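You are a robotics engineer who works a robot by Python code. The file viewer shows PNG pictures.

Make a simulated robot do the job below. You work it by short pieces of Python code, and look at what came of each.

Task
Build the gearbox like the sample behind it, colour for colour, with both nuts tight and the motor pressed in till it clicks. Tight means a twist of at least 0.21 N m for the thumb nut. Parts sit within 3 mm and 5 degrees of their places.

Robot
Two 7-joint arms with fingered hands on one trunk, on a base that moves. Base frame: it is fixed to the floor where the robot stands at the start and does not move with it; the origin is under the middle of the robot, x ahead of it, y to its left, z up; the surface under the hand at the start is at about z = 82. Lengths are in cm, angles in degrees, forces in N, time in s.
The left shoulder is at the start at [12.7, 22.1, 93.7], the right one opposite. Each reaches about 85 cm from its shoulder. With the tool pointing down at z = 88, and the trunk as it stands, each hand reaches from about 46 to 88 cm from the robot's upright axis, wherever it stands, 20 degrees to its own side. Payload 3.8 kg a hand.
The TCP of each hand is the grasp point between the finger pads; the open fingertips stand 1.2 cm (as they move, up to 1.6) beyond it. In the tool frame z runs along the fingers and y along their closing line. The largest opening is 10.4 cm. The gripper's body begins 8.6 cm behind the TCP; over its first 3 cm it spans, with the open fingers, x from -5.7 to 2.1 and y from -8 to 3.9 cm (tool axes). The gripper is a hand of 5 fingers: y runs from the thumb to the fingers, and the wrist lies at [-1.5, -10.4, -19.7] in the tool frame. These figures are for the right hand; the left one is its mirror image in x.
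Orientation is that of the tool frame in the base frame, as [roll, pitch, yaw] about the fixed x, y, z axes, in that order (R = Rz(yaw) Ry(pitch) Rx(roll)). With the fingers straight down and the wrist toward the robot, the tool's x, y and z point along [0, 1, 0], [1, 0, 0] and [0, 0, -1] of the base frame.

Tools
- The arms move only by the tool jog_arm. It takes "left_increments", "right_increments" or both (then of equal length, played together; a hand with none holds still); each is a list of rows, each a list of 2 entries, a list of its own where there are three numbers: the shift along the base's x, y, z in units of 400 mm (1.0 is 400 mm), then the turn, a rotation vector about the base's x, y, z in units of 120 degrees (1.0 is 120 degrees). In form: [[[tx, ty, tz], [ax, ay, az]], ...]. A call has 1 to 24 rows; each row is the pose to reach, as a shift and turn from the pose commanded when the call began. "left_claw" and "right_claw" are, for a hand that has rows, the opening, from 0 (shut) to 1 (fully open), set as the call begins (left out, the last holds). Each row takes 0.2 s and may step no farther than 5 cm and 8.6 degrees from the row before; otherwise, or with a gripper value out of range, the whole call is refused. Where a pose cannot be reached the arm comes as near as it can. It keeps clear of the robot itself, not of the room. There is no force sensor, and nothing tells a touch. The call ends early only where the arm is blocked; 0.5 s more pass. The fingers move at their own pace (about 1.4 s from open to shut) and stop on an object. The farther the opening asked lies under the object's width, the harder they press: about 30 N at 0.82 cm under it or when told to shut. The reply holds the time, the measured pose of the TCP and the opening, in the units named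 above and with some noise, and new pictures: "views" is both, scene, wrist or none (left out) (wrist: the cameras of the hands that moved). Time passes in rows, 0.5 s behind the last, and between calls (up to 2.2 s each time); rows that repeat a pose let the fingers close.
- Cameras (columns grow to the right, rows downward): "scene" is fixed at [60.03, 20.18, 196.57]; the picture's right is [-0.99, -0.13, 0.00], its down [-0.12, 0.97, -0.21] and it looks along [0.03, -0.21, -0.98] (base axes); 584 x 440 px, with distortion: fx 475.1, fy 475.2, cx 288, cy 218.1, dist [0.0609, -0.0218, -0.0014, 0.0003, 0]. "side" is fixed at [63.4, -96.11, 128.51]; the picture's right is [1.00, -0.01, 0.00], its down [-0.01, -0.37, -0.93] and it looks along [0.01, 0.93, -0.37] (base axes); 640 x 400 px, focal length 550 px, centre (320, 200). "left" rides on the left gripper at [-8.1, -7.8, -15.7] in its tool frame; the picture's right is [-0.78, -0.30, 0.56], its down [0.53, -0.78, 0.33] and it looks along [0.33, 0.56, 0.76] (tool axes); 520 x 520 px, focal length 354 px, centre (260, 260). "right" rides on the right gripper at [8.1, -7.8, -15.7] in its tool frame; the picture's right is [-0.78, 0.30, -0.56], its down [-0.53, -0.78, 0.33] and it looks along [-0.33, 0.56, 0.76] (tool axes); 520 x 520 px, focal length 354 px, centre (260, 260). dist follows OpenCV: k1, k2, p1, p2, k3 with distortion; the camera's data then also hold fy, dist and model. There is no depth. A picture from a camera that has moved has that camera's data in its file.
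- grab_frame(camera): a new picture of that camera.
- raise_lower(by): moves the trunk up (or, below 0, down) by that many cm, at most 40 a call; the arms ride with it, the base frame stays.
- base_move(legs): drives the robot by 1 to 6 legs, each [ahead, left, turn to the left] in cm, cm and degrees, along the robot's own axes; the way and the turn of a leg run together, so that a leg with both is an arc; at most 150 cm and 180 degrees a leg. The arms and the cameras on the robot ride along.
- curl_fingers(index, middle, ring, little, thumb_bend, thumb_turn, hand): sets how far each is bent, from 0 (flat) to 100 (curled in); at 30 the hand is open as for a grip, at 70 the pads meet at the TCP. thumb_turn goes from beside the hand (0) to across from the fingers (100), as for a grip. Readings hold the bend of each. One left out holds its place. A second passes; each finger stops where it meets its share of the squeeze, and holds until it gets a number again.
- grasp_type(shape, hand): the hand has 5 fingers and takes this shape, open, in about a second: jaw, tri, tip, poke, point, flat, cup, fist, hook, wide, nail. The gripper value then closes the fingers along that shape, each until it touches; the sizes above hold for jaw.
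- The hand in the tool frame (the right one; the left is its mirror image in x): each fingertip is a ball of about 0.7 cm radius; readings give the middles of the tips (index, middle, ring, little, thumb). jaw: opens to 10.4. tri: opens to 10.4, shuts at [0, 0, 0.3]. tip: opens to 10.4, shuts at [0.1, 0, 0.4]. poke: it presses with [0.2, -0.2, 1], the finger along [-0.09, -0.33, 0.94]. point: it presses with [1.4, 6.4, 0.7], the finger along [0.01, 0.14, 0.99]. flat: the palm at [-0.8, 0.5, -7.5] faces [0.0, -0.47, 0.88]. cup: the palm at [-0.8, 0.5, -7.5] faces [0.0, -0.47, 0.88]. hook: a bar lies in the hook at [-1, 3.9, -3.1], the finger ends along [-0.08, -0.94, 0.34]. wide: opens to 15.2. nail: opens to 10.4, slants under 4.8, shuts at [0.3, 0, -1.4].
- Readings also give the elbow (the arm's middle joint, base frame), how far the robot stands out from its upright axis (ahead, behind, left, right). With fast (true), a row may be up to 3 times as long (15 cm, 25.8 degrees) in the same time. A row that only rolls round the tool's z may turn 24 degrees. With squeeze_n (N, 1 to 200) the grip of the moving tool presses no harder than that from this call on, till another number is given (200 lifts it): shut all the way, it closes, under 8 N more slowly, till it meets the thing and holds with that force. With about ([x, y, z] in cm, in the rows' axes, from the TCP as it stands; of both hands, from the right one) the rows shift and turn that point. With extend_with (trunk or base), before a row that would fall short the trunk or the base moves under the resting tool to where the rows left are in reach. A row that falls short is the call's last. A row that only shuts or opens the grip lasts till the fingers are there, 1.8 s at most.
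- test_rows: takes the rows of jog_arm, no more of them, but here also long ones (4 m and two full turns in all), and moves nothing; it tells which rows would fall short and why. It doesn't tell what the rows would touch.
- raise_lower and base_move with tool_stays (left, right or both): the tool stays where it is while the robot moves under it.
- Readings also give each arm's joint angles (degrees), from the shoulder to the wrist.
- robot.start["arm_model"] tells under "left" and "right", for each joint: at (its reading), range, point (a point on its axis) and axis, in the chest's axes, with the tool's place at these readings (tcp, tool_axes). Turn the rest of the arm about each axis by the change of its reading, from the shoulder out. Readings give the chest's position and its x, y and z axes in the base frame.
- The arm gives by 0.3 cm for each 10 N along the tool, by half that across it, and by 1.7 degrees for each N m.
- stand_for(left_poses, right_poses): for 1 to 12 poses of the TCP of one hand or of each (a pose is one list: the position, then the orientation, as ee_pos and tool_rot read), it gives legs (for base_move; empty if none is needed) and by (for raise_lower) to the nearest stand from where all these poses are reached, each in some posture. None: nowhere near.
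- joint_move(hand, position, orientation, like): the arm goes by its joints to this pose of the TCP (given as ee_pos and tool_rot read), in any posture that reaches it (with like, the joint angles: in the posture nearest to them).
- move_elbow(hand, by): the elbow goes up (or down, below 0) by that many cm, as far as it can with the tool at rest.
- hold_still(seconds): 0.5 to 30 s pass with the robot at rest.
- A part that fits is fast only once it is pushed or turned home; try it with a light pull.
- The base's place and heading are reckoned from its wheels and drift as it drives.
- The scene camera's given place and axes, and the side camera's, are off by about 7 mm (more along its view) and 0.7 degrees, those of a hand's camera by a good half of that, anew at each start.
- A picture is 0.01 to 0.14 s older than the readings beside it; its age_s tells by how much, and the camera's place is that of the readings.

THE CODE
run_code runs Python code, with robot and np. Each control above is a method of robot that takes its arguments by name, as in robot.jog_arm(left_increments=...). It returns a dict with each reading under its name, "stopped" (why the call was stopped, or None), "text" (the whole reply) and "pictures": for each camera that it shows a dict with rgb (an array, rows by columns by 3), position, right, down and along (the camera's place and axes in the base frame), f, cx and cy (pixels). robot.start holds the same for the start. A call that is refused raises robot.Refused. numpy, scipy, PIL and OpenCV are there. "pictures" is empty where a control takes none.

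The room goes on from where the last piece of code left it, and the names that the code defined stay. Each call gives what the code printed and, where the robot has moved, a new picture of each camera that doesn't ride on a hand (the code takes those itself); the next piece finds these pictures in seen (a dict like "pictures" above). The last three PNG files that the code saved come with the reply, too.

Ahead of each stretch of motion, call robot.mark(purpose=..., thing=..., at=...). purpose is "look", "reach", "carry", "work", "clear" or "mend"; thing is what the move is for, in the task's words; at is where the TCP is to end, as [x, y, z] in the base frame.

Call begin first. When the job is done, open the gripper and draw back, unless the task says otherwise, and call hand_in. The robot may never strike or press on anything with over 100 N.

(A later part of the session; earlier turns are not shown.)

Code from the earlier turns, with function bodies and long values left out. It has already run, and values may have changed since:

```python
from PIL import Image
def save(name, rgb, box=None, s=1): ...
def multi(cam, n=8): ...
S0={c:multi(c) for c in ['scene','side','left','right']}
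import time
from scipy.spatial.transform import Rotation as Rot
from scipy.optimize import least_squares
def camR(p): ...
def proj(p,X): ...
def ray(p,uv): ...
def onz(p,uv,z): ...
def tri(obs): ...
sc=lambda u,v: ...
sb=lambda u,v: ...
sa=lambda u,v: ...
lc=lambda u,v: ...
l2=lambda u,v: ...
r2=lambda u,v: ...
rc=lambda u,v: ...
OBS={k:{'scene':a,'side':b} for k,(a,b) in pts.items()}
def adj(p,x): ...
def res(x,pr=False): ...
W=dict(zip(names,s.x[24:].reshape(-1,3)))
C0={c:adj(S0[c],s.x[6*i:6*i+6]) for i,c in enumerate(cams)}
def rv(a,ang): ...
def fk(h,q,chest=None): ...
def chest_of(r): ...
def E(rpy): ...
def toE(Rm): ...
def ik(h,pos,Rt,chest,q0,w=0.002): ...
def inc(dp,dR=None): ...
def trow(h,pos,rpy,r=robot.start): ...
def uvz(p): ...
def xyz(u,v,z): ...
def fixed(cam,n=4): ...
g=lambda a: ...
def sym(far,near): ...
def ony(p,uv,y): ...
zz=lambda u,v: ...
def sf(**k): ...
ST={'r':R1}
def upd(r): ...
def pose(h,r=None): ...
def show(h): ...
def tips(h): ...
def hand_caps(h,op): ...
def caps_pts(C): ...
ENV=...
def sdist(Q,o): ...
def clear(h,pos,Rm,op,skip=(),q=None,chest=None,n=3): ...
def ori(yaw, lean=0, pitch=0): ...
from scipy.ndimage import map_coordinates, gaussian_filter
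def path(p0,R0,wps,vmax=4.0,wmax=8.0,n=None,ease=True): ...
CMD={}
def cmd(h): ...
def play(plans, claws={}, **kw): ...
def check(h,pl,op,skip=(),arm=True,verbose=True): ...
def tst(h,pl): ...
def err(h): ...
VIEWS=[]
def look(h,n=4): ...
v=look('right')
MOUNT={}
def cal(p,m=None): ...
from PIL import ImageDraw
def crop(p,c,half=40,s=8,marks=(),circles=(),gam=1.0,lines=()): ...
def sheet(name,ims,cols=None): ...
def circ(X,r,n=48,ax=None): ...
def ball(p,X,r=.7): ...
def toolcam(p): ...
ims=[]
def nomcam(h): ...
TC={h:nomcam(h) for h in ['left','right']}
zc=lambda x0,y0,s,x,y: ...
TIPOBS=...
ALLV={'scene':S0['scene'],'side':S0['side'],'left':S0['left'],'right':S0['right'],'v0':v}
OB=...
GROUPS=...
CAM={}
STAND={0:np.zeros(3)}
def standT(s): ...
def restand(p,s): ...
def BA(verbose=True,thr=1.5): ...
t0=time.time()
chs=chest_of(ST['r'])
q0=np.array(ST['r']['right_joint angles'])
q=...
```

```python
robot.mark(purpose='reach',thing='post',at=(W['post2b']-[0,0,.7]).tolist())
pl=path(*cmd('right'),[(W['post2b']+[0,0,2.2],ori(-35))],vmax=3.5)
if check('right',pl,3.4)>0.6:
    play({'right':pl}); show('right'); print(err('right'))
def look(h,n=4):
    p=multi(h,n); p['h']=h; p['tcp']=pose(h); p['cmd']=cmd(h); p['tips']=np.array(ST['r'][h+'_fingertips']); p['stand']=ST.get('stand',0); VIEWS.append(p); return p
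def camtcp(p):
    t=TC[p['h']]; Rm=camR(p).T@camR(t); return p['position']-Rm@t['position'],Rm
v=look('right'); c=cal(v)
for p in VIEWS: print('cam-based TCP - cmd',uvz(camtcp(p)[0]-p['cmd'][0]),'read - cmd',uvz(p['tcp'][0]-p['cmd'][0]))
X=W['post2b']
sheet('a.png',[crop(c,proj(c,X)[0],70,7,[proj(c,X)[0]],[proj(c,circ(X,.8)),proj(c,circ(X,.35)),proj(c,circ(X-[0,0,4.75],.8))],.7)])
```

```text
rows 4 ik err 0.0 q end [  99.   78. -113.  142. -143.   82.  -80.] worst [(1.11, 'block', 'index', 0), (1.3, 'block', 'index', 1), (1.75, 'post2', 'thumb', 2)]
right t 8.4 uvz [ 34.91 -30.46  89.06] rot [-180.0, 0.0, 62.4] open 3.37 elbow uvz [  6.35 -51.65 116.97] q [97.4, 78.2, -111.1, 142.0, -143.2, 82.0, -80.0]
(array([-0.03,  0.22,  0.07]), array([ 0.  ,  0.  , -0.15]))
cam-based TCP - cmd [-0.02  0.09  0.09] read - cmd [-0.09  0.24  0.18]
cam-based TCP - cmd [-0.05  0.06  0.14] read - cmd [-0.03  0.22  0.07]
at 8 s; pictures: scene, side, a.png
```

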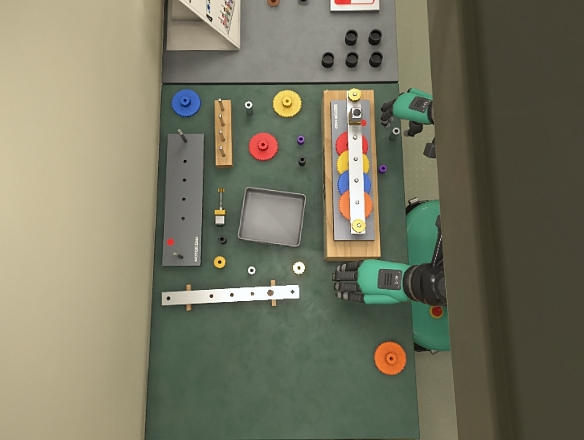

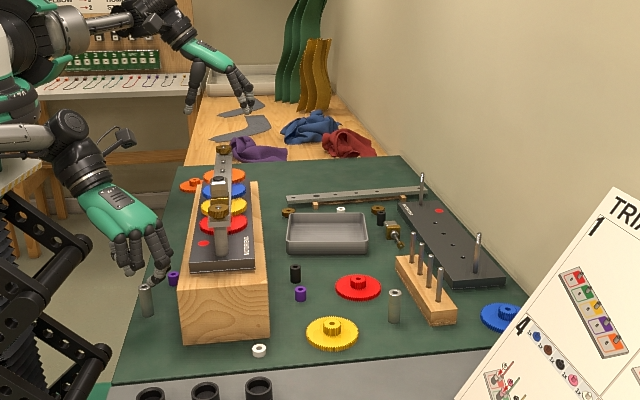

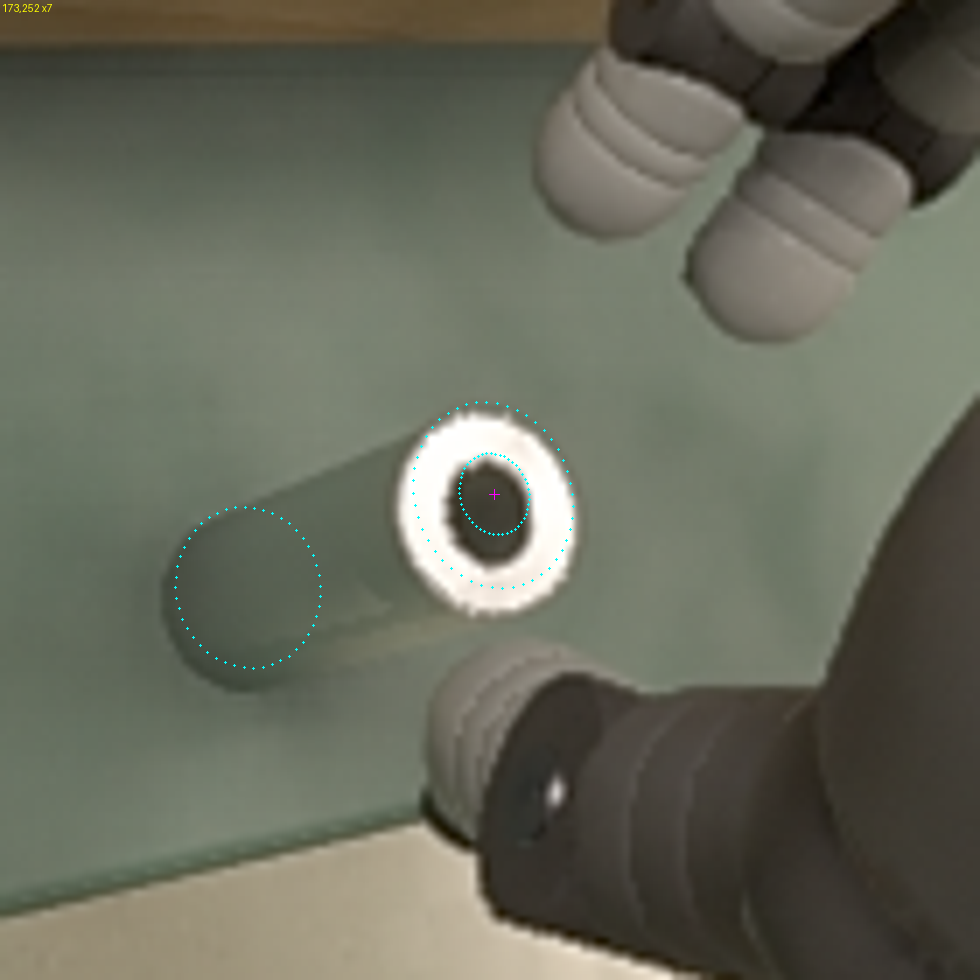

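```python
def samp(img,pts):
    return np.stack([map_coordinates(img[...,c],[pts[...,1],pts[...,0]],order=1,mode='nearest') for c in range(3)],-1)
def edges(p,pts,nrm,rng=3,sign=0,wcol=None):
    # strongest edge along each normal; sign +1: brighter outward, -1: darker outward, 0: any colour change
    s=np.arange(-rng-1,rng+1.01,.25); L=pts[:,None,:]+s[None,:,None]*nrm[:,None,:]
    tg=np.c_[-nrm[:,1],nrm[:,0]][:,None,:]
    I=(samp(p['rgb'],L)*2+samp(p['rgb'],L+.6*tg)+samp(p['rgb'],L-.6*tg))/4
    G=I[:,8:]-I[:,:-8] if False else I[:,6:]-I[:,:-6]; s2=(s[6:]+s[:-6])/2
    M=np.linalg.norm(G,axis=2) if (sign==0 and wcol is None) else (sign or 1)*(G@(np.array(wcol) if wcol is not None else np.ones(3)/1.73))
    off=np.zeros(len(pts)); st=np.zeros(len(pts))
    for i in range(len(pts)):
        j=M[i].argmax(); st[i]=M[i,j] if 0<j<len(s2)-1 else 0
        a,b=max(0,j-3),min(len(s2),j+4); w=np.clip(M[i,a:b]-.6*M[i,j],1e-9,None); off[i]=(w*s2[a:b]).sum()/w.sum()
    return pts+off[:,None]*nrm,st
def normals(P):
    t=np.roll(P,-1,0)-np.roll(P,1,0); n=np.c_[t[:,1],-t[:,0]]; n/=np.linalg.norm(n,axis=1)[:,None]
    return n*np.sign(((P-P.mean(0))*n).sum(1))[:,None]
def fitc(p,X,r,rng=3,sign=0,free_r=True,arc=None,n=48,ax=None,wcol=None,its=3,minst=8):
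    # a level circle at the height of X; arc=(direction in the picture in degrees, half width) picks a part of it
    X=np.array(X,float)
    for it in range(its):
        P=proj(p,circ(X,r,n,ax)); N=normals(P); Ept,st=edges(p,P,N,rng if it==0 else min(rng,2),sign,wcol)
        ok=st>minst
        if arc is not None:
            a=np.degrees(np.arctan2(N[:,1],N[:,0])); ok&=np.any([np.abs((a-c_+180)%360-180)<w_ for c_,w_ in np.atleast_2d(arc)],0)
        f=lambda x:((proj(p,circ([x[0],x[1],X[2]],x[2] if free_r else r,n,ax))-Ept)*N).sum(1)[ok]
        s=least_squares(f,[X[0],X[1],r],loss='cauchy',f_scale=.4)
        X[:2]=s.x[:2]; r=s.x[2] if free_r else r
    return dict(X=X,r=r,uv=proj(p,X)[0],rms=float(np.sqrt(np.median(s.fun**2))),n=int(ok.sum()),pts=Ept[ok])
X=onz(c,zc(173,252,7,487,512),86.79)
f1=fitc(c,X,.88,sign=-1); f2=fitc(c,X,.43,sign=1)
for f in (f1,f2): print(uvz(f['X']),f['r'],f['rms'],f['n'])
c0=cal(VIEWS[0]); f0=fitc(c0,onz(c0,r2(209,927),86.79),.88,sign=-1); print(uvz(f0['X']),f0['r'],f0['rms'])
ALLV['v1']=v; OB.append(('v1','post2b',f1['uv'],.3))
def off(h):
    # mean of (measured - commanded) over the last pictures
    L=[p for p in VIEWS if p['h']==h and p['stand']==ST.get('stand',0)][-3:] if all('stand' in p for p in VIEWS) else [p for p in VIEWS if p['h']==h][-3:]
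    return np.mean([(camtcp(p)[0]+p['tcp'][0])/2-p['cmd'][0] for p in L],0)
VIEWS[0]['stand']=0
# the post as seen from this very pose, relative to the tool
rel=f1['X']-camtcp(v)[0]
tgt=cmd('right')[0]+rel-[0,0,.7]; print(uvz(tgt),uvz(rel))
play({'right':path(*cmd('right'),[(tgt+[0,0,1.5],ori(-35)),(tgt,ori(-35))],vmax=1.5)})
play({'right':[cmd('right')]},{'right':0.0},squeeze_n=12)
show('right'); tips('right')
v=look('right'); c=cal(v); X=f1['X']
sheet('a.png',[crop(c,proj(c,X)[0],70,7,[proj(c,X)[0]],[proj(c,circ(X,.88)),proj(c,circ(X-[0,0,4.75],.88))],.7)])
```

```text
[ 34.79 -30.59  86.79] 0.8500810604903947 0.21444693355660244 48
[ 34.78 -30.58  86.79] 0.44590162883139106 0.11907007394906698 48
[ 34.88 -30.71  86.79] 0.8683159408527206 0.11047996249774664
[ 34.84 -30.65  85.95] [-0.1   0.03 -2.33]
right t 11.4 uvz [ 34.74 -30.54  85.91] rot [-179.8, -0.2, 62.4] open 1.01 elbow uvz [  7.16 -51.28 116.17] q [97.3, 76.2, -117.3, 140.0, -148.2, 79.1, -76.2]
[[1.04, 1.04, 0.41], [-0.92, 0.94, 0.31], [-2.51, -0.68, -6.06], [-3.61, -0.8, -6.71], [0.02, -1.13, 0.1]] [67.0, 68.0, 99.0, 100.0, 65.0, 100.0]
at 11 s; pictures: scene, side, a.png
```

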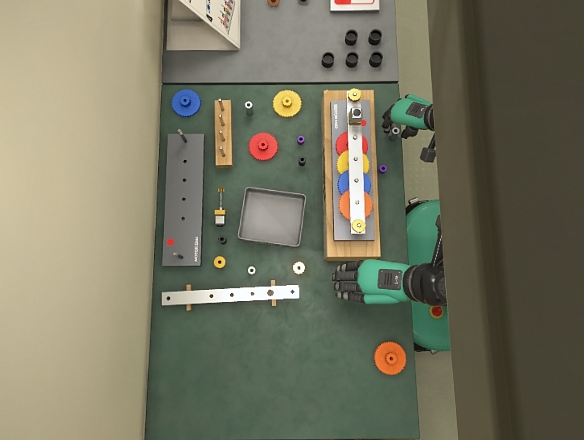

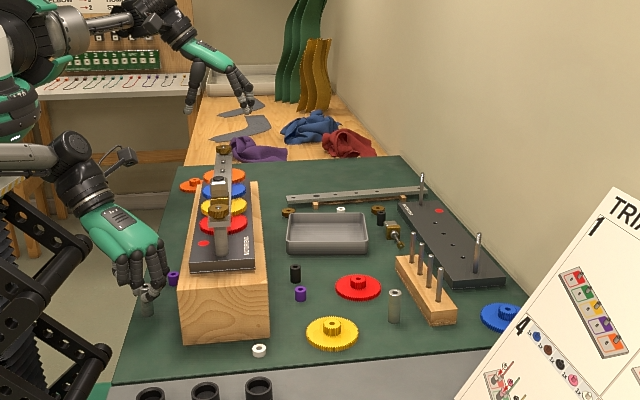

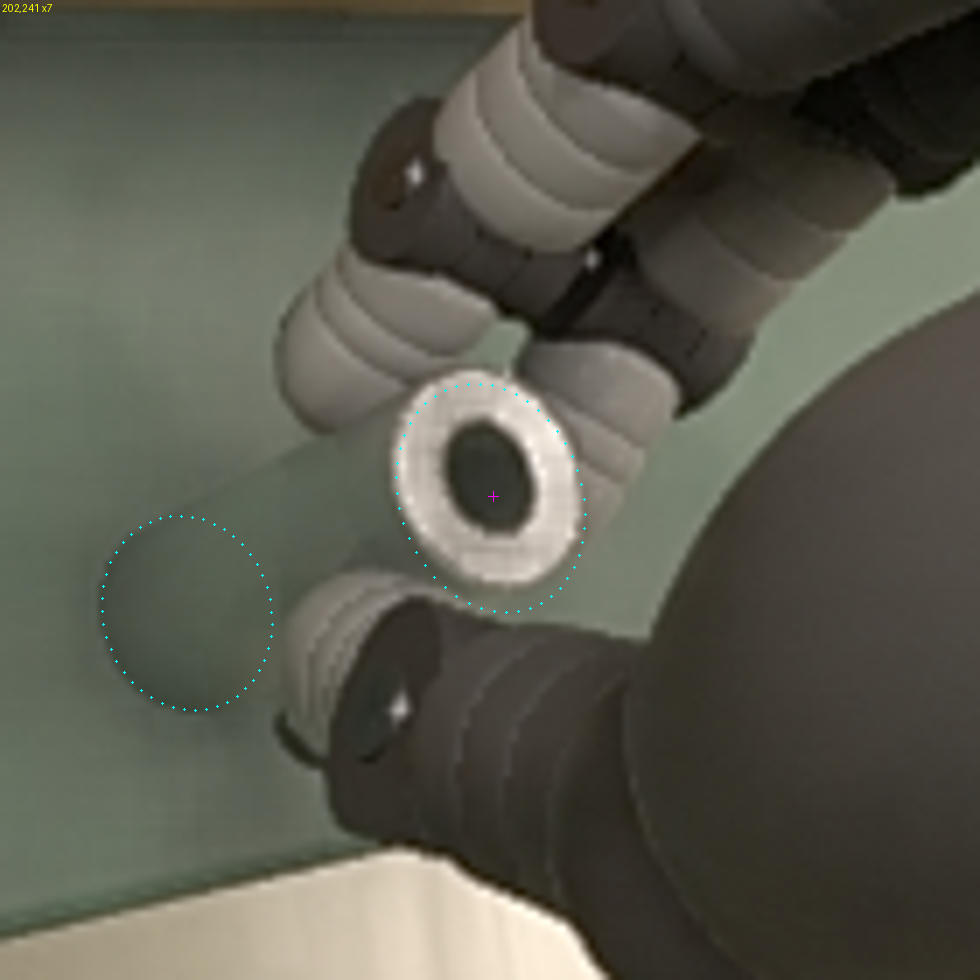

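```python
robot.mark(purpose='carry',thing='post',at=(W['studB']*[1,1,0]+[0,0,88]).tolist())
ENV.pop('post2')
p0,R0=cmd('right')
wps=[(p0+[0,0,8],ori(-35)),(xyz(37,-33,104),ori(-18)),(xyz(44,-36,111),ori(-5)),(xyz(56,-34,111),ori(5))]
pl=path(p0,R0,wps)
c_=check('right',pl,1.0)
# clearance of the hanging post
Q=np.array([uvz(p)-[0,0,4] for p,_ in pl]); print('post',min((float(sdist(Q[2:],o).min()-.9),k) for k,o in ENV.items()))
t=tst('right',pl)
if c_>1 and 'every row' in t['text']:
    play({'right':pl}); show('right'); tips('right')
for P in ([[90,-12,88,180,0,97]],[[88,-22,88,180,0,70]],[[90,-30,88,180,0,60]]):
    sf(left_poses=P,right_poses=[[90,-35,88,180,0,97]])
v=look('right'); save('b.png',v['rgb'],None,2)
```

```text
rows 11 ik err 0.34 q end [ 117.   57.  -96.   89.  -92.   67. -158.] worst [(2.46, 'block', 'index', 0), (3.99, 'block', 'index', 1), (5.74, 'sgears', 'index', 2)]
post (5.257344275574292, 'block')
right hand would fall short: row 3 (row 3: joint 4 at its end (1 is at the shoulder); short by 4.1 cm and 2.0 degrees; another posture of the arm reaches the last pose; with extend_with the robot looks for a place from which the rows are in reach)
{'left_poses': [[90, -12, 88, 180, 0, 97]], 'right_poses': [[90, -35, 88, 180, 0, 97]]} -> legs: [[22.5, -7.5, 0.0]] by: -10.0
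{'left_poses': [[88, -22, 88, 180, 0, 70]], 'right_poses': [[90, -35, 88, 180, 0, 97]]} -> legs: [[22.5, -7.5, 0.0]] by: -10.0
{'left_poses': [[90, -30, 88, 180, 0, 60]], 'right_poses': [[90, -35, 88, 180, 0, 97]]} -> legs: [[22.5, -7.5, 0.0], [0.0, 0.0, -15.0]] by: -10.0
at 11 s; pictures: scene, side, b.png
```

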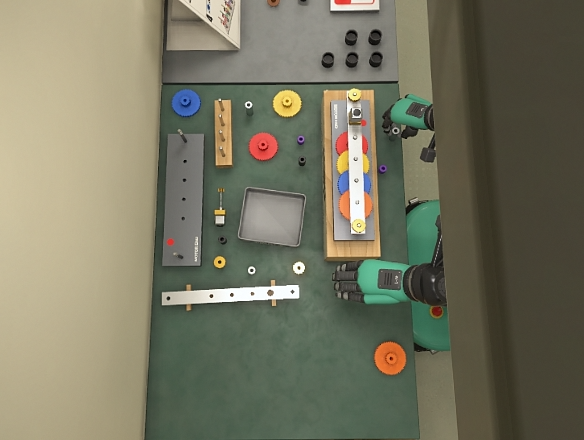

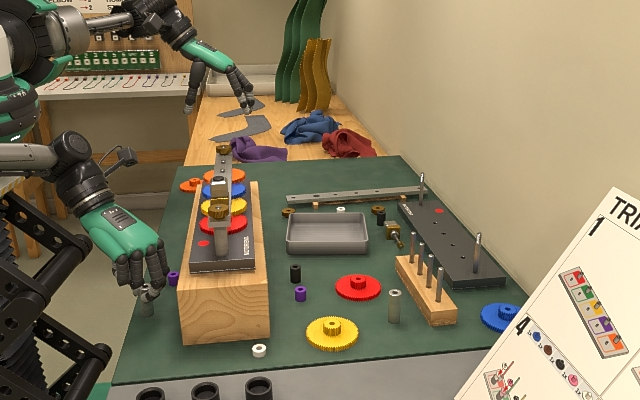

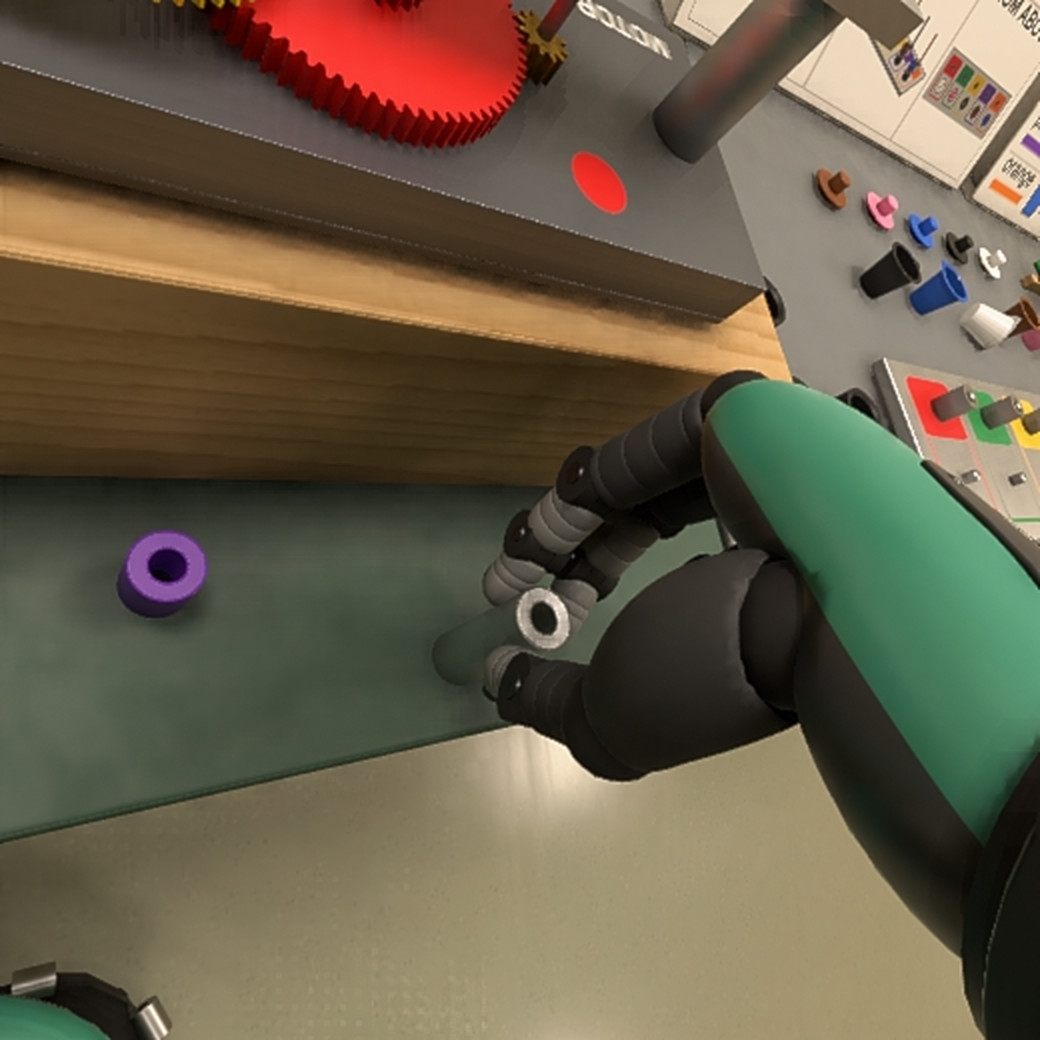

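```python
ALLV['v2']=v; c=cal(v)
f=fitc(c,onz(c,r2(168,564),83.81),.8); f2=fitc(c,f['X'],.36); print('pur2',uvz(f['X']),f['r'],f['rms'],uvz(f2['X']),f2['r'])
OB+=[('v2','pur2',f2['uv'],.4),('v2','sdot',np.array(r2(599,182)),.7),('v2','spc',np.array(r2(764,291)),.7)]
p0,R0=cmd('right')
wps=[(xyz(34.9,-31.2,88.5),ori(-35)),(xyz(35.8,-41,96),ori(-30)),(xyz(42,-44,105),ori(-20)),(np.array([58,-25,111.]),ori(-7.55))]
pl=path(p0,R0,wps)
c_=check('right',pl,1.0)
Q=np.array([uvz(p)-[0,0,4] for p,_ in pl]); cp=min((float(sdist(Q[1:],o).min()-.9),k) for k,o in ENV.items() if k!='table'); print('post',cp)
t=tst('right',pl)
if c_>.8 and cp[0]>1.5 and 'every row' in t['text']:
    play({'right':pl}); show('right'); tips('right')
    r=upd(robot.raise_lower(by=-10,tool_stays='both')); print(r['text'])
```

```text
pur2 [ 37.74 -22.15  83.81] 0.8488860661614256 0.13980936869929395 [ 37.75 -22.16  83.81] 0.42310791193927993
rows 12 ik err 0.0 q end [ 117.   57.  -95.   97. -101.   73. -138.] worst [(2.37, 'block', 'index', 0), (3.17, 'block', 'index', 1), (4.09, 'block', 'index', 2)]
post (4.556057332827496, 'block')
every row is in reach
right t 14.3 uvz [ 54.12 -32.25 111.17] rot [179.9, 0.2, 89.7] open 1.07 elbow uvz [ 15.14 -47.45 124.18] q [118.4, 57.3, -96.3, 97.5, -101.2, 72.6, -137.4]
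[[0.79, 1.04, 0.41], [-0.92, 0.94, 0.31], [-2.44, -0.44, -6.45], [-3.64, -0.6, -6.91], [-0.11, -1.32, 0.19]] [68.0, 69.0, 100.0, 100.0, 65.0, 100.0]
time_s: 16.6
left_ee_pos: [44.71, 11.83, 104.65]
left_tool_rot: [180.0, 0.0, 90.0]
left_opening: 10.39
left_shape: jaw
left_bend: [30.0, 30.0, 30.0, 30.0, 30.0, 97.0]
left_fingertips: [[-0.6, 5.77, 0.3], [1.04, 5.91, 0.44], [2.82, 5.96, 0.05], [4.31, 5.73, -1.93], [0.03, -5.9, 0.15]]
left_joint angles: [120.7, 51.7, -71.0, 126.6, 81.4, -99.5, 72.1]
left_elbow: [27.14, 43.35, 112.6]
right_ee_pos: [57.83, -24.87, 111.29]
right_tool_rot: [180.0, 0.1, 90.2]
right_opening: 1.08
right_shape: tri
right_bend: [68.0, 69.0, 100.0, 100.0, 65.0, 100.0]
right_fingertips: [[0.79, 1.04, 0.41], [-0.92, 0.94, 0.31], [-2.44, -0.44, -6.45], [-3.64, -0.6, -6.91], [-0.11, -1.32, 0.19]]
right_joint angles: [135.8, 55.2, -88.9, 93.7, -93.4, 86.8, -141.7]
right_elbow: [23.91, -44.46, 116.01]
trunk travel left (down, up): [-15.0, 30.6]
robot x, y, heading: [-0.04, -0.11, -0.1]
stands out: [62.9, 31.6, 49.9, 51.1]
chest position: [4.17, -0.14, 107.0]
chest axes: [[0.9695, 0.0, -0.2452], [0.0, 1.0, 0.0001], [0.2452, -0.0001, 0.9695]]
at 17 s; pictures: scene, side
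```

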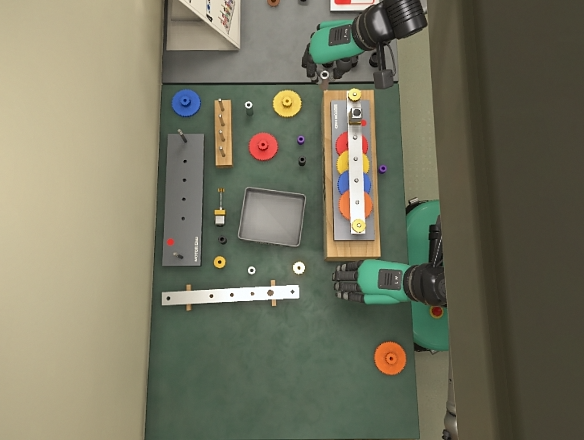

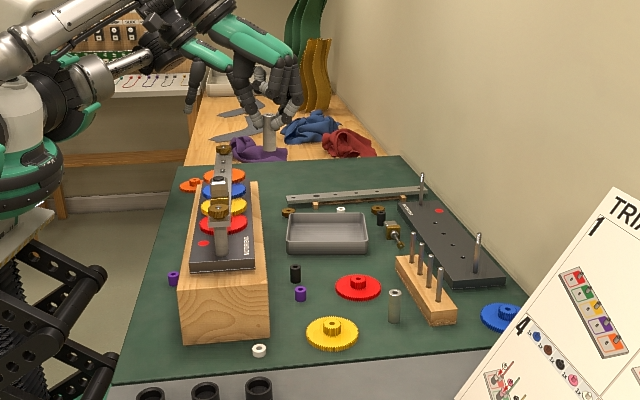

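```python
sd=fixed('side'); save('a.png', g(sd['rgb']), (0,40,200,400), 3)
print('platform',ony(sd,(55,211),13),'chest',ony(sd,(63,168),3),'knee',ony(sd,(104,278),12))
vr=look('right'); vl=look('left'); save('b.png',vr['rgb'],None,2)
```

```text
platform [ 8.09 13.   82.4 ] chest [16.35  3.   95.5 ] knee [16.44 12.   66.36]
at 17 s; pictures: a.png, b.png
```

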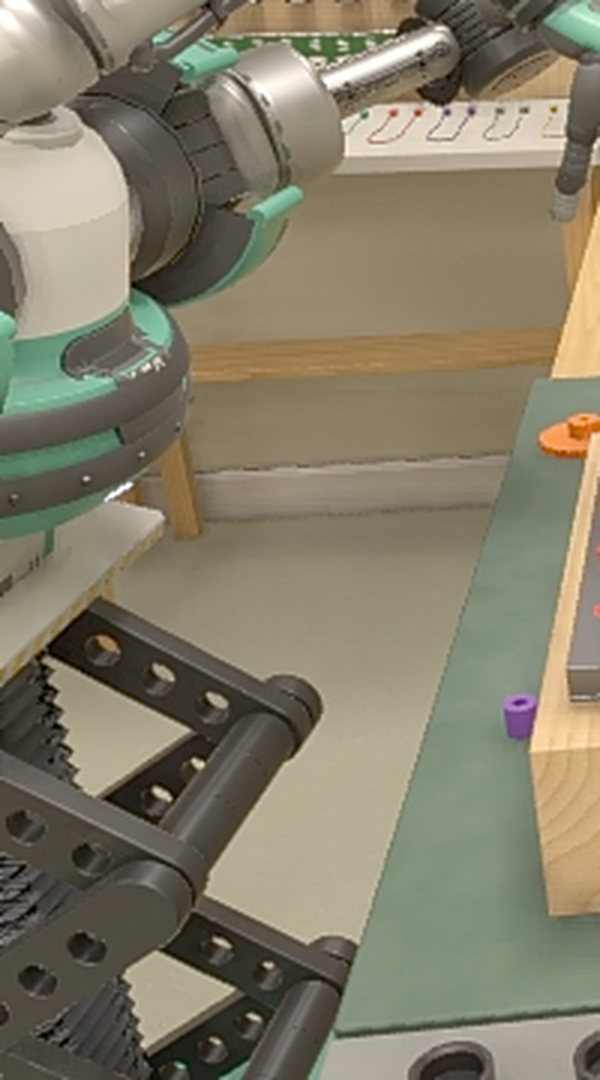

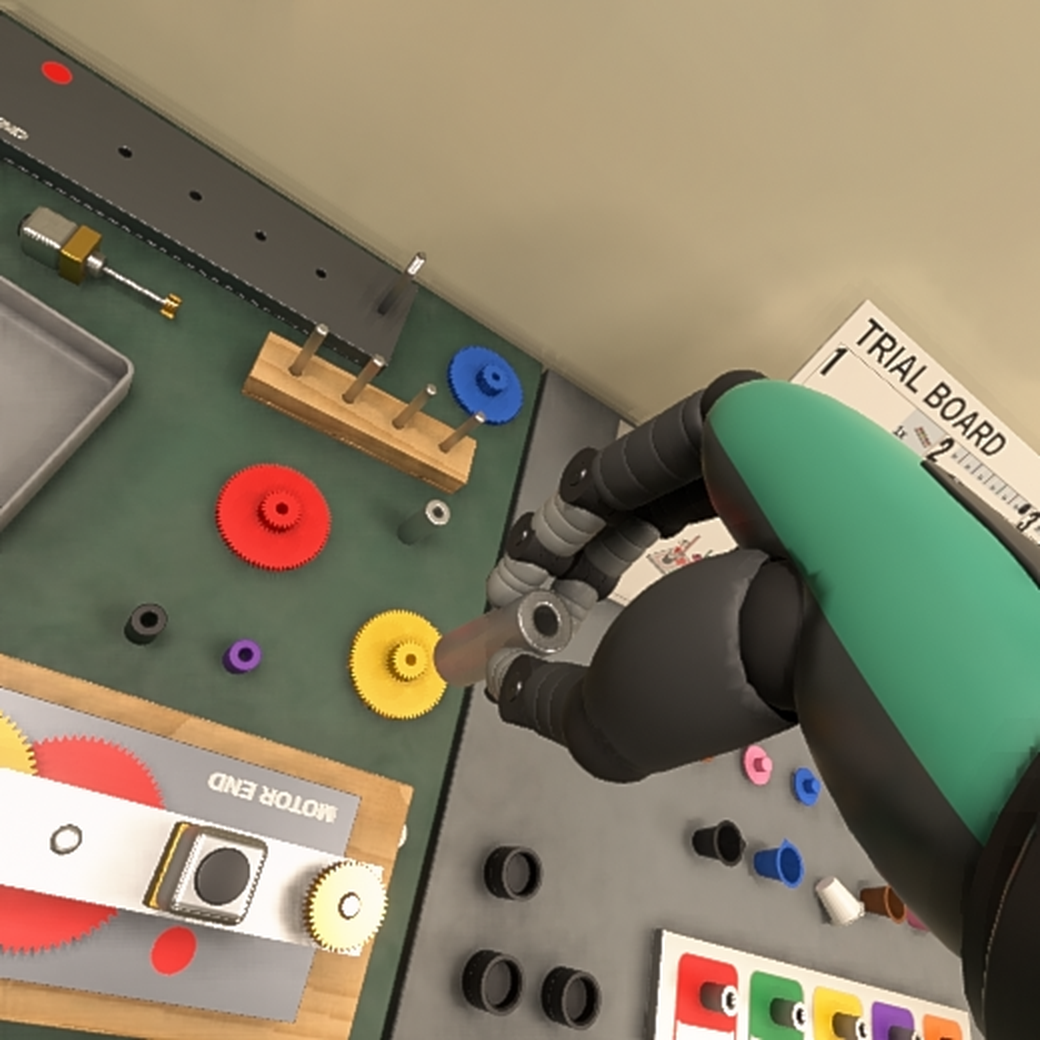

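```python
RAD={'h1':.42,'h2':.42,'h3':.42,'h4':.42,'dot':.9,'sdot':.9,'red':.42,'yel':.42,'blue':.42,'ora':.42,'post1':.44,'blk1':.42,'blk2':.42,'pur1':.42,'pur2':.42,'wh1':.42,'wh2':.42,'nut1':.35,'nut2':.35,
     'b0':.42,'b1':.42,'b2':.42,'b3':.42,'b5':.42,'bm':.75}
def wcam(p):
    c=cal(p); s=p.get('stand',0)
    return restand(c,STAND[s]) if s and s in STAND else c
def blob(p,X,r,rng=5):
    # coarse search for a dark (or red) disc near the projected place
    P=proj(p,circ(X,r*.5,16)); Q=proj(p,circ(X,r*1.45,24)); best=None
    for dx in np.arange(-rng,rng+.1,.5):
        for dy in np.arange(-rng,rng+.1,.5):
            a=samp(p['rgb'],P+[dx,dy])[:,:].mean(1); b=samp(p['rgb'],Q+[dx,dy]).mean(1); sc_=np.percentile(b,30)-a.mean()
            if best is None or sc_>best[0]: best=(sc_,dx,dy)
    return onz(p,proj(p,X)[0]+best[1:],X[2])
def auto(name,p,ks,rng=5,add=True,sig=.35):
    c=wcam(p); ims=[]; out={}
    for k in ks:
        X=W[k] if 'dot' in k else blob(c,W[k],RAD[k],rng)
        f=fitc(c,X,RAD[k],rng=rng if 'dot' in k else 1.5,sign=0 if 'dot' in k else 1,minst=3); out[k]=f
        print(k,uvz(f['X']-W[k])[:2],round(f['r'],2),round(f['rms'],2),f['n'],end=' | ')
        ims.append(crop(c,f['uv'],14,6,[f['uv']],[f['pts']],.6))
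        if add: OB.append((name,k,f['uv'],sig))
    print()
    if add: ALLV[name]=p
    return ims,out
ims,_=auto('v3',vr,['h1','h2','h3','h4','dot','red','yel','blue','post1','blk1','pur1','sdot'])
sheet('a.png',ims,6)
OB.append(('v3','snutA',np.array(r2(349,905)),.8))
for k,uv in {'s1':(323,330),'s2':(379,361),'s3':(431,390),'s4':(480,417),'studB':(420,257)}.items(): OB.append(('v3',k,np.array(r2(*uv)),.7))
BA()
robot.mark(purpose='carry',thing='post',at=(W['studB']*[1,1,0]+[0,0,88]).tolist())
r=upd(robot.base_move(legs=[[21.0,-7.4,7.6]])); print(r['text'])
```

```text
h1 [ 0.18 -0.04] 0.37 0.1 48 | h2 [ 0.24 -0.06] 0.37 0.04 48 | h3 [ 0.23 -0.04] 0.35 0.06 48 | h4 [ 0.23 -0.04] 0.35 0.09 48 | dot [ 0.25 -0.02] 0.84 0.08 48 | red [ 0.29 -0.05] 0.39 0.06 48 | yel [ 0.29 -0.08] 0.39 0.04 48 | blue [ 0.36 -0.1 ] 0.36 0.09 48 | post1 [ 0.26 -0.08] 0.39 0.06 48 | blk1 [ 0.26 -0.11] 0.43 0.05 48 | pur1 [ 0.29 -0.13] 0.41 0.02 48 | sdot [ 0.29 -0.03] 0.79 0.02 47 | 
cost 34.7 mounts {'left': array([-0.13,  0.07,  0.22,  0.06, -0.23,  0.01]), 'right': array([-0.42,  0.32, -0.48,  0.42, -0.13, -0.2 ])} {}
scene [-0.2   0.37  0.3   1.07  0.27 -0.45] []
side [ 0.49 -0.41  0.52 -0.43  0.4  -0.01] []
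left [-0.   -0.    0.01 -0.01  0.    0.01] []
right [-0.01  0.01 -0.03 -0.02 -0.   -0.01] []
v0 [ 0.02 -0.02 -0.03 -0.01 -0.    0.01] []
v1 [ 0.05  0.03 -0.01  0.02 -0.02  0.02] []
v2 [ 0.01 -0.01  0.04 -0.03 -0.02 -0.  ] []
v3 [-0.08 -0.    0.02  0.03  0.07 -0.02] []
tips [[-0.2, 0.7], [0.8, -0.6], [-3.5, -0.4], [-0.2, 0.7], [-0.8, -0.7], [0.9, 0.1], [0.5, -0.0], [0.5, 0.7]]
time_s: 19.1
left_ee_pos: [64.38, 11.79, 104.67]
left_tool_rot: [-179.9, 0.0, 97.7]
left_opening: 10.39
left_shape: jaw
left_bend: [30.0, 30.0, 30.0, 30.0, 30.0, 97.0]
left_fingertips: [[-0.6, 5.77, 0.3], [1.04, 5.91, 0.44], [2.82, 5.96, 0.05], [4.31, 5.73, -1.93], [0.03, -5.9, 0.15]]
left_joint angles: [120.6, 51.7, -71.1, 126.6, 81.3, -99.5, 72.1]
left_elbow: [42.74, 40.94, 112.57]
right_ee_pos: [82.24, -22.76, 111.34]
right_tool_rot: [179.8, 0.1, 97.8]
right_opening: 1.08
right_shape: tri
right_bend: [68.0, 69.0, 100.0, 100.0, 65.0, 100.0]
right_fingertips: [[0.79, 1.04, 0.41], [-0.92, 0.94, 0.31], [-2.44, -0.44, -6.45], [-3.64, -0.6, -6.91], [-0.11, -1.32, 0.19]]
right_joint angles: [135.7, 55.3, -88.9, 93.7, -93.4, 86.7, -141.7]
right_elbow: [51.42, -46.96, 116.25]
trunk travel left (down, up): [-14.9, 30.8]
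robot x, y, heading: [21.61, -5.81, 7.9]
stands out: [62.9, 38.5, 50.0, 51.1]
chest position: [25.58, -5.34, 107.08]
chest axes: [[0.9611, 0.1291, -0.2442], [-0.1332, 0.9911, -0.0005], [0.2419, 0.0331, 0.9697]]
at 19 s; pictures: scene, side, a.png
```

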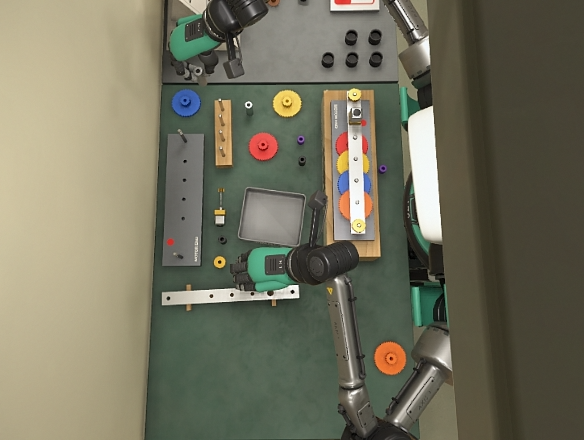

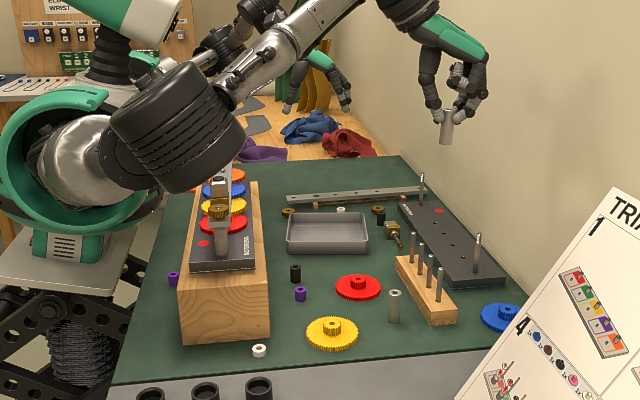

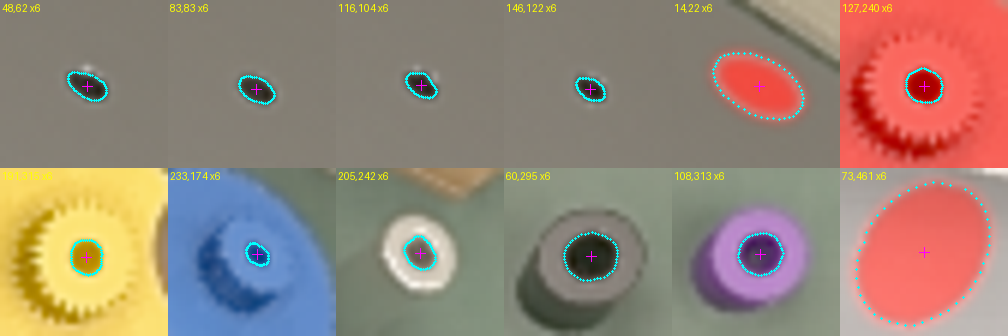

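```python
ST['stand']=1; CMD.clear()
vr=look('right'); vl=look('left')
for h,p in [('right',vr),('left',vl)]:
    a,Ra=camtcp(p); b,Rb=p['tcp']; print(h,a-b,Rot.from_matrix(Ra@Rb.T).as_rotvec(degrees=True))
    CMD[h]=((a+b)/2,Rot.from_matrix([Ra,Rb]).mean().as_matrix())
save('b.png',vr['rgb'],None,2); save('c.png',vl['rgb'],None,2)
```

```text
right [ 0.01 -0.11 -0.15] [-0.02 -0.03  0.01]
left [-0.02  0.04 -0.08] [ 0.07 -0.29 -0.07]
at 19 s; pictures: b.png, c.png
```

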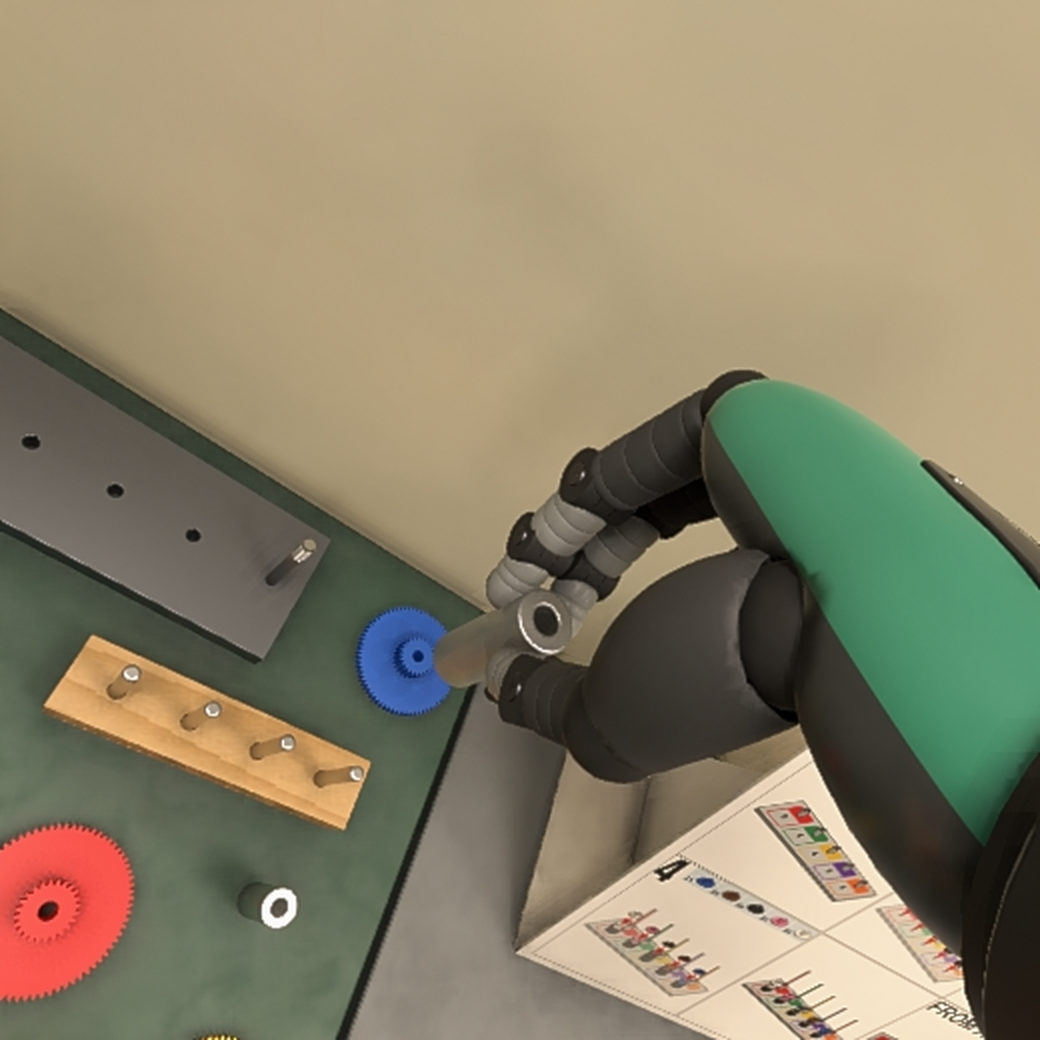

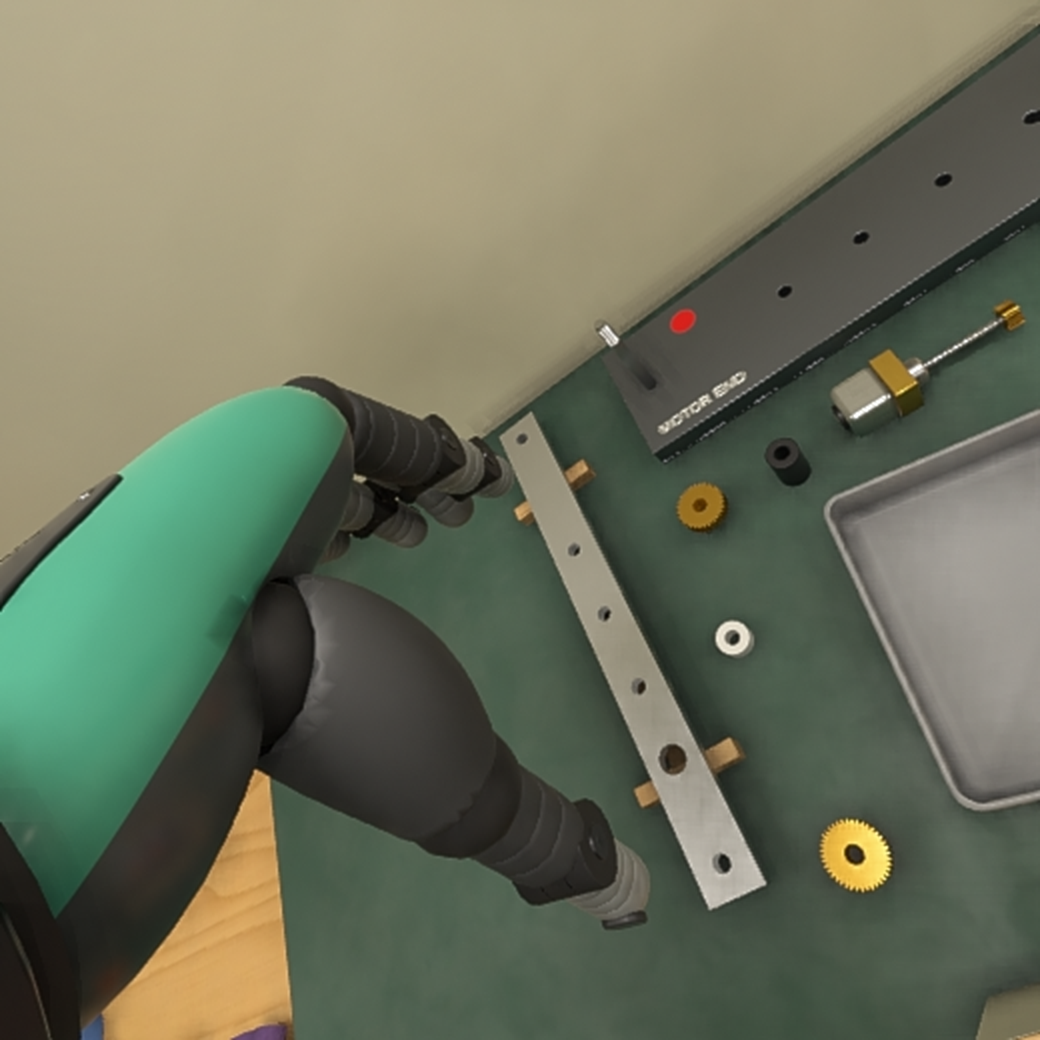

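```python
STAND[1]=np.zeros(3)
ims,_=auto('v4',vr,['h2','h3','h4','red','blue','post1'],rng=7)
ims2,_=auto('v5',vl,['h1','h2','h3','dot','blk2','wh1','nut1','nut2','b0','bm','b1','b2','b3','b5'],rng=7)
sheet('a.png',ims+ims2,7)
for k,uv in {'s1':(131,673),'s2':(212,709),'s3':(287,743),'s4':(355,773),'studB':(310,545)}.items(): OB.append(('v4',k,np.array(r2(*uv)),.5))
OB.append(('v5','studA',np.array(r2(602,326)),.7))
BA()
for k in W: print(k,uvz(W[k]),end='; ')
c=wcam(vr)
sheet('b.png',[crop(c,proj(c,W['studB'])[0]+[-8,8],24,12,[proj(c,W['studB'])[0]],[],.7),crop(c,proj(c,W['s1'])[0]+[-4,4],24,12,[proj(c,W['s1'])[0]],[],.7),
   crop(wcam(vl),proj(wcam(vl),W['studA'])[0]+[12,14],24,12,[proj(wcam(vl),W['studA'])[0]],[],.7),crop(c,(254,320),48,6,[],[],.7)],2)
```

```text
h2 [ 0.02 -0.24] 0.39 0.08 48 | h3 [ 0.01 -0.22] 0.39 0.08 48 | h4 [-0.02 -0.19] 0.39 0.05 48 | red [ 0.06 -0.17] 0.4 0.03 48 | blue [-0.01 -0.14] 0.39 0.07 48 | post1 [ 0.03 -0.11] 0.43 0.1 48 | 
h1 [ 0.02 -0.03] 0.37 0.06 48 | h2 [ 0.02 -0.06] 0.38 0.09 48 | h3 [ 0.02 -0.05] 0.38 0.05 48 | dot [ 0.07 -0.04] 0.85 0.03 48 | blk2 [0.06 0.01] 0.41 0.04 48 | wh1 [0.04 0.04] 0.4 0.05 48 | nut1 [0.04 0.01] 0.41 0.04 48 | nut2 [-0.02  0.04] 0.41 0.04 48 | b0 [-0.01 -0.12] 0.32 0.21 46 | bm [0.03 0.07] 0.75 0.05 48 | b1 [-0.11 -0.12] 0.25 0.24 48 | b2 [0.04 0.04] 0.41 0.07 48 | b3 [0.07 0.06] 0.41 0.08 48 | b5 [0.12 0.04] 0.4 0.15 48 | 
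cost 48.3 mounts {'left': array([-0.14,  0.08,  0.25,  0.04, -0.27,  0.01]), 'right': array([-0.4 ,  0.31, -0.53,  0.45, -0.08, -0.2 ])} {1: array([-0.02,  0.04,  0.05])}
scene [-0.2   0.35  0.29  1.08  0.28 -0.45] []
side [ 0.48 -0.37  0.52 -0.42  0.42 -0.01] []
left [-0.02  0.01  0.02  0.01 -0.02  0.02] []
right [ 0.01  0.01 -0.04 -0.03 -0.01 -0.02] []
v0 [ 0.01 -0.02 -0.05 -0.02  0.    0.01] []
v1 [ 0.04  0.03 -0.01  0.02 -0.02  0.02] []
v2 [ 0.01 -0.02  0.04 -0.03 -0.02 -0.  ] []
v3 [-0.05 -0.01 -0.    0.01  0.07 -0.04] []
v4 [-0.02  0.02  0.06  0.04  0.    0.02] []
v5 [ 0.02 -0.02 -0.02 -0.03  0.01 -0.02] []
tips [[-0.3, 0.7], [0.7, -0.5], [-3.4, -0.1], [-0.2, 0.8], [-0.9, -0.6], [0.9, 0.1], [0.4, -0.0], [0.5, 0.5]]
h1 [ 86.91 -10.07  83.82]; h2 [ 86.88 -14.87  83.82]; h3 [ 86.86 -19.68  83.82]; h4 [ 86.84 -24.48  83.82]; dot [89.78 -4.38 83.82]; studA [86.95 -0.69 90.81]; studB [ 86.84 -29.65  90.81]; s1 [ 77.27 -25.76  89.87]; s2 [ 77.38 -29.74  89.87]; s3 [ 77.48 -33.75  89.86]; s4 [ 77.62 -37.72  89.85]; red [ 67.59 -28.69  83.8 ]; yel [ 61.4  -40.16  83.8 ]; blue [ 87.27 -40.53  83.79]; ora [38.51 23.02 83.8 ]; post1 [ 70.97 -37.96  86.6 ]; post2 [ 37.11 -39.75  86.6 ]; blk1 [ 57.85 -24.44  84.51]; pur1 [ 58.06 -30.06  83.62]; pur2 [ 37.85 -22.17  83.62]; blk2 [77.37 -4.81 84.51]; wh1 [70.44  2.53 82.66]; nut1 [78.04  0.5  83.2 ]; nut2 [59.11  2.14 83.21]; b0 [60.71  7.69 83.79]; bm [65.93  7.96 83.8 ]; b1 [70.07  8.07 83.79]; b2 [74.96  8.33 83.79]; b3 [79.74  8.51 83.79]; b5 [89.75  8.88 83.8 ]; snutA [ 46.76 -34.04  99.9 ]; snutB [46.96 -4.99 99.89]; sdot [ 43.96 -30.29  92.86]; wh2 [ 51.24 -42.59  83.04]; post2b [ 34.86 -30.65  86.6 ]; spc [ 42.25 -35.93  92.85];
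at 19 s; pictures: a.png, b.png
```

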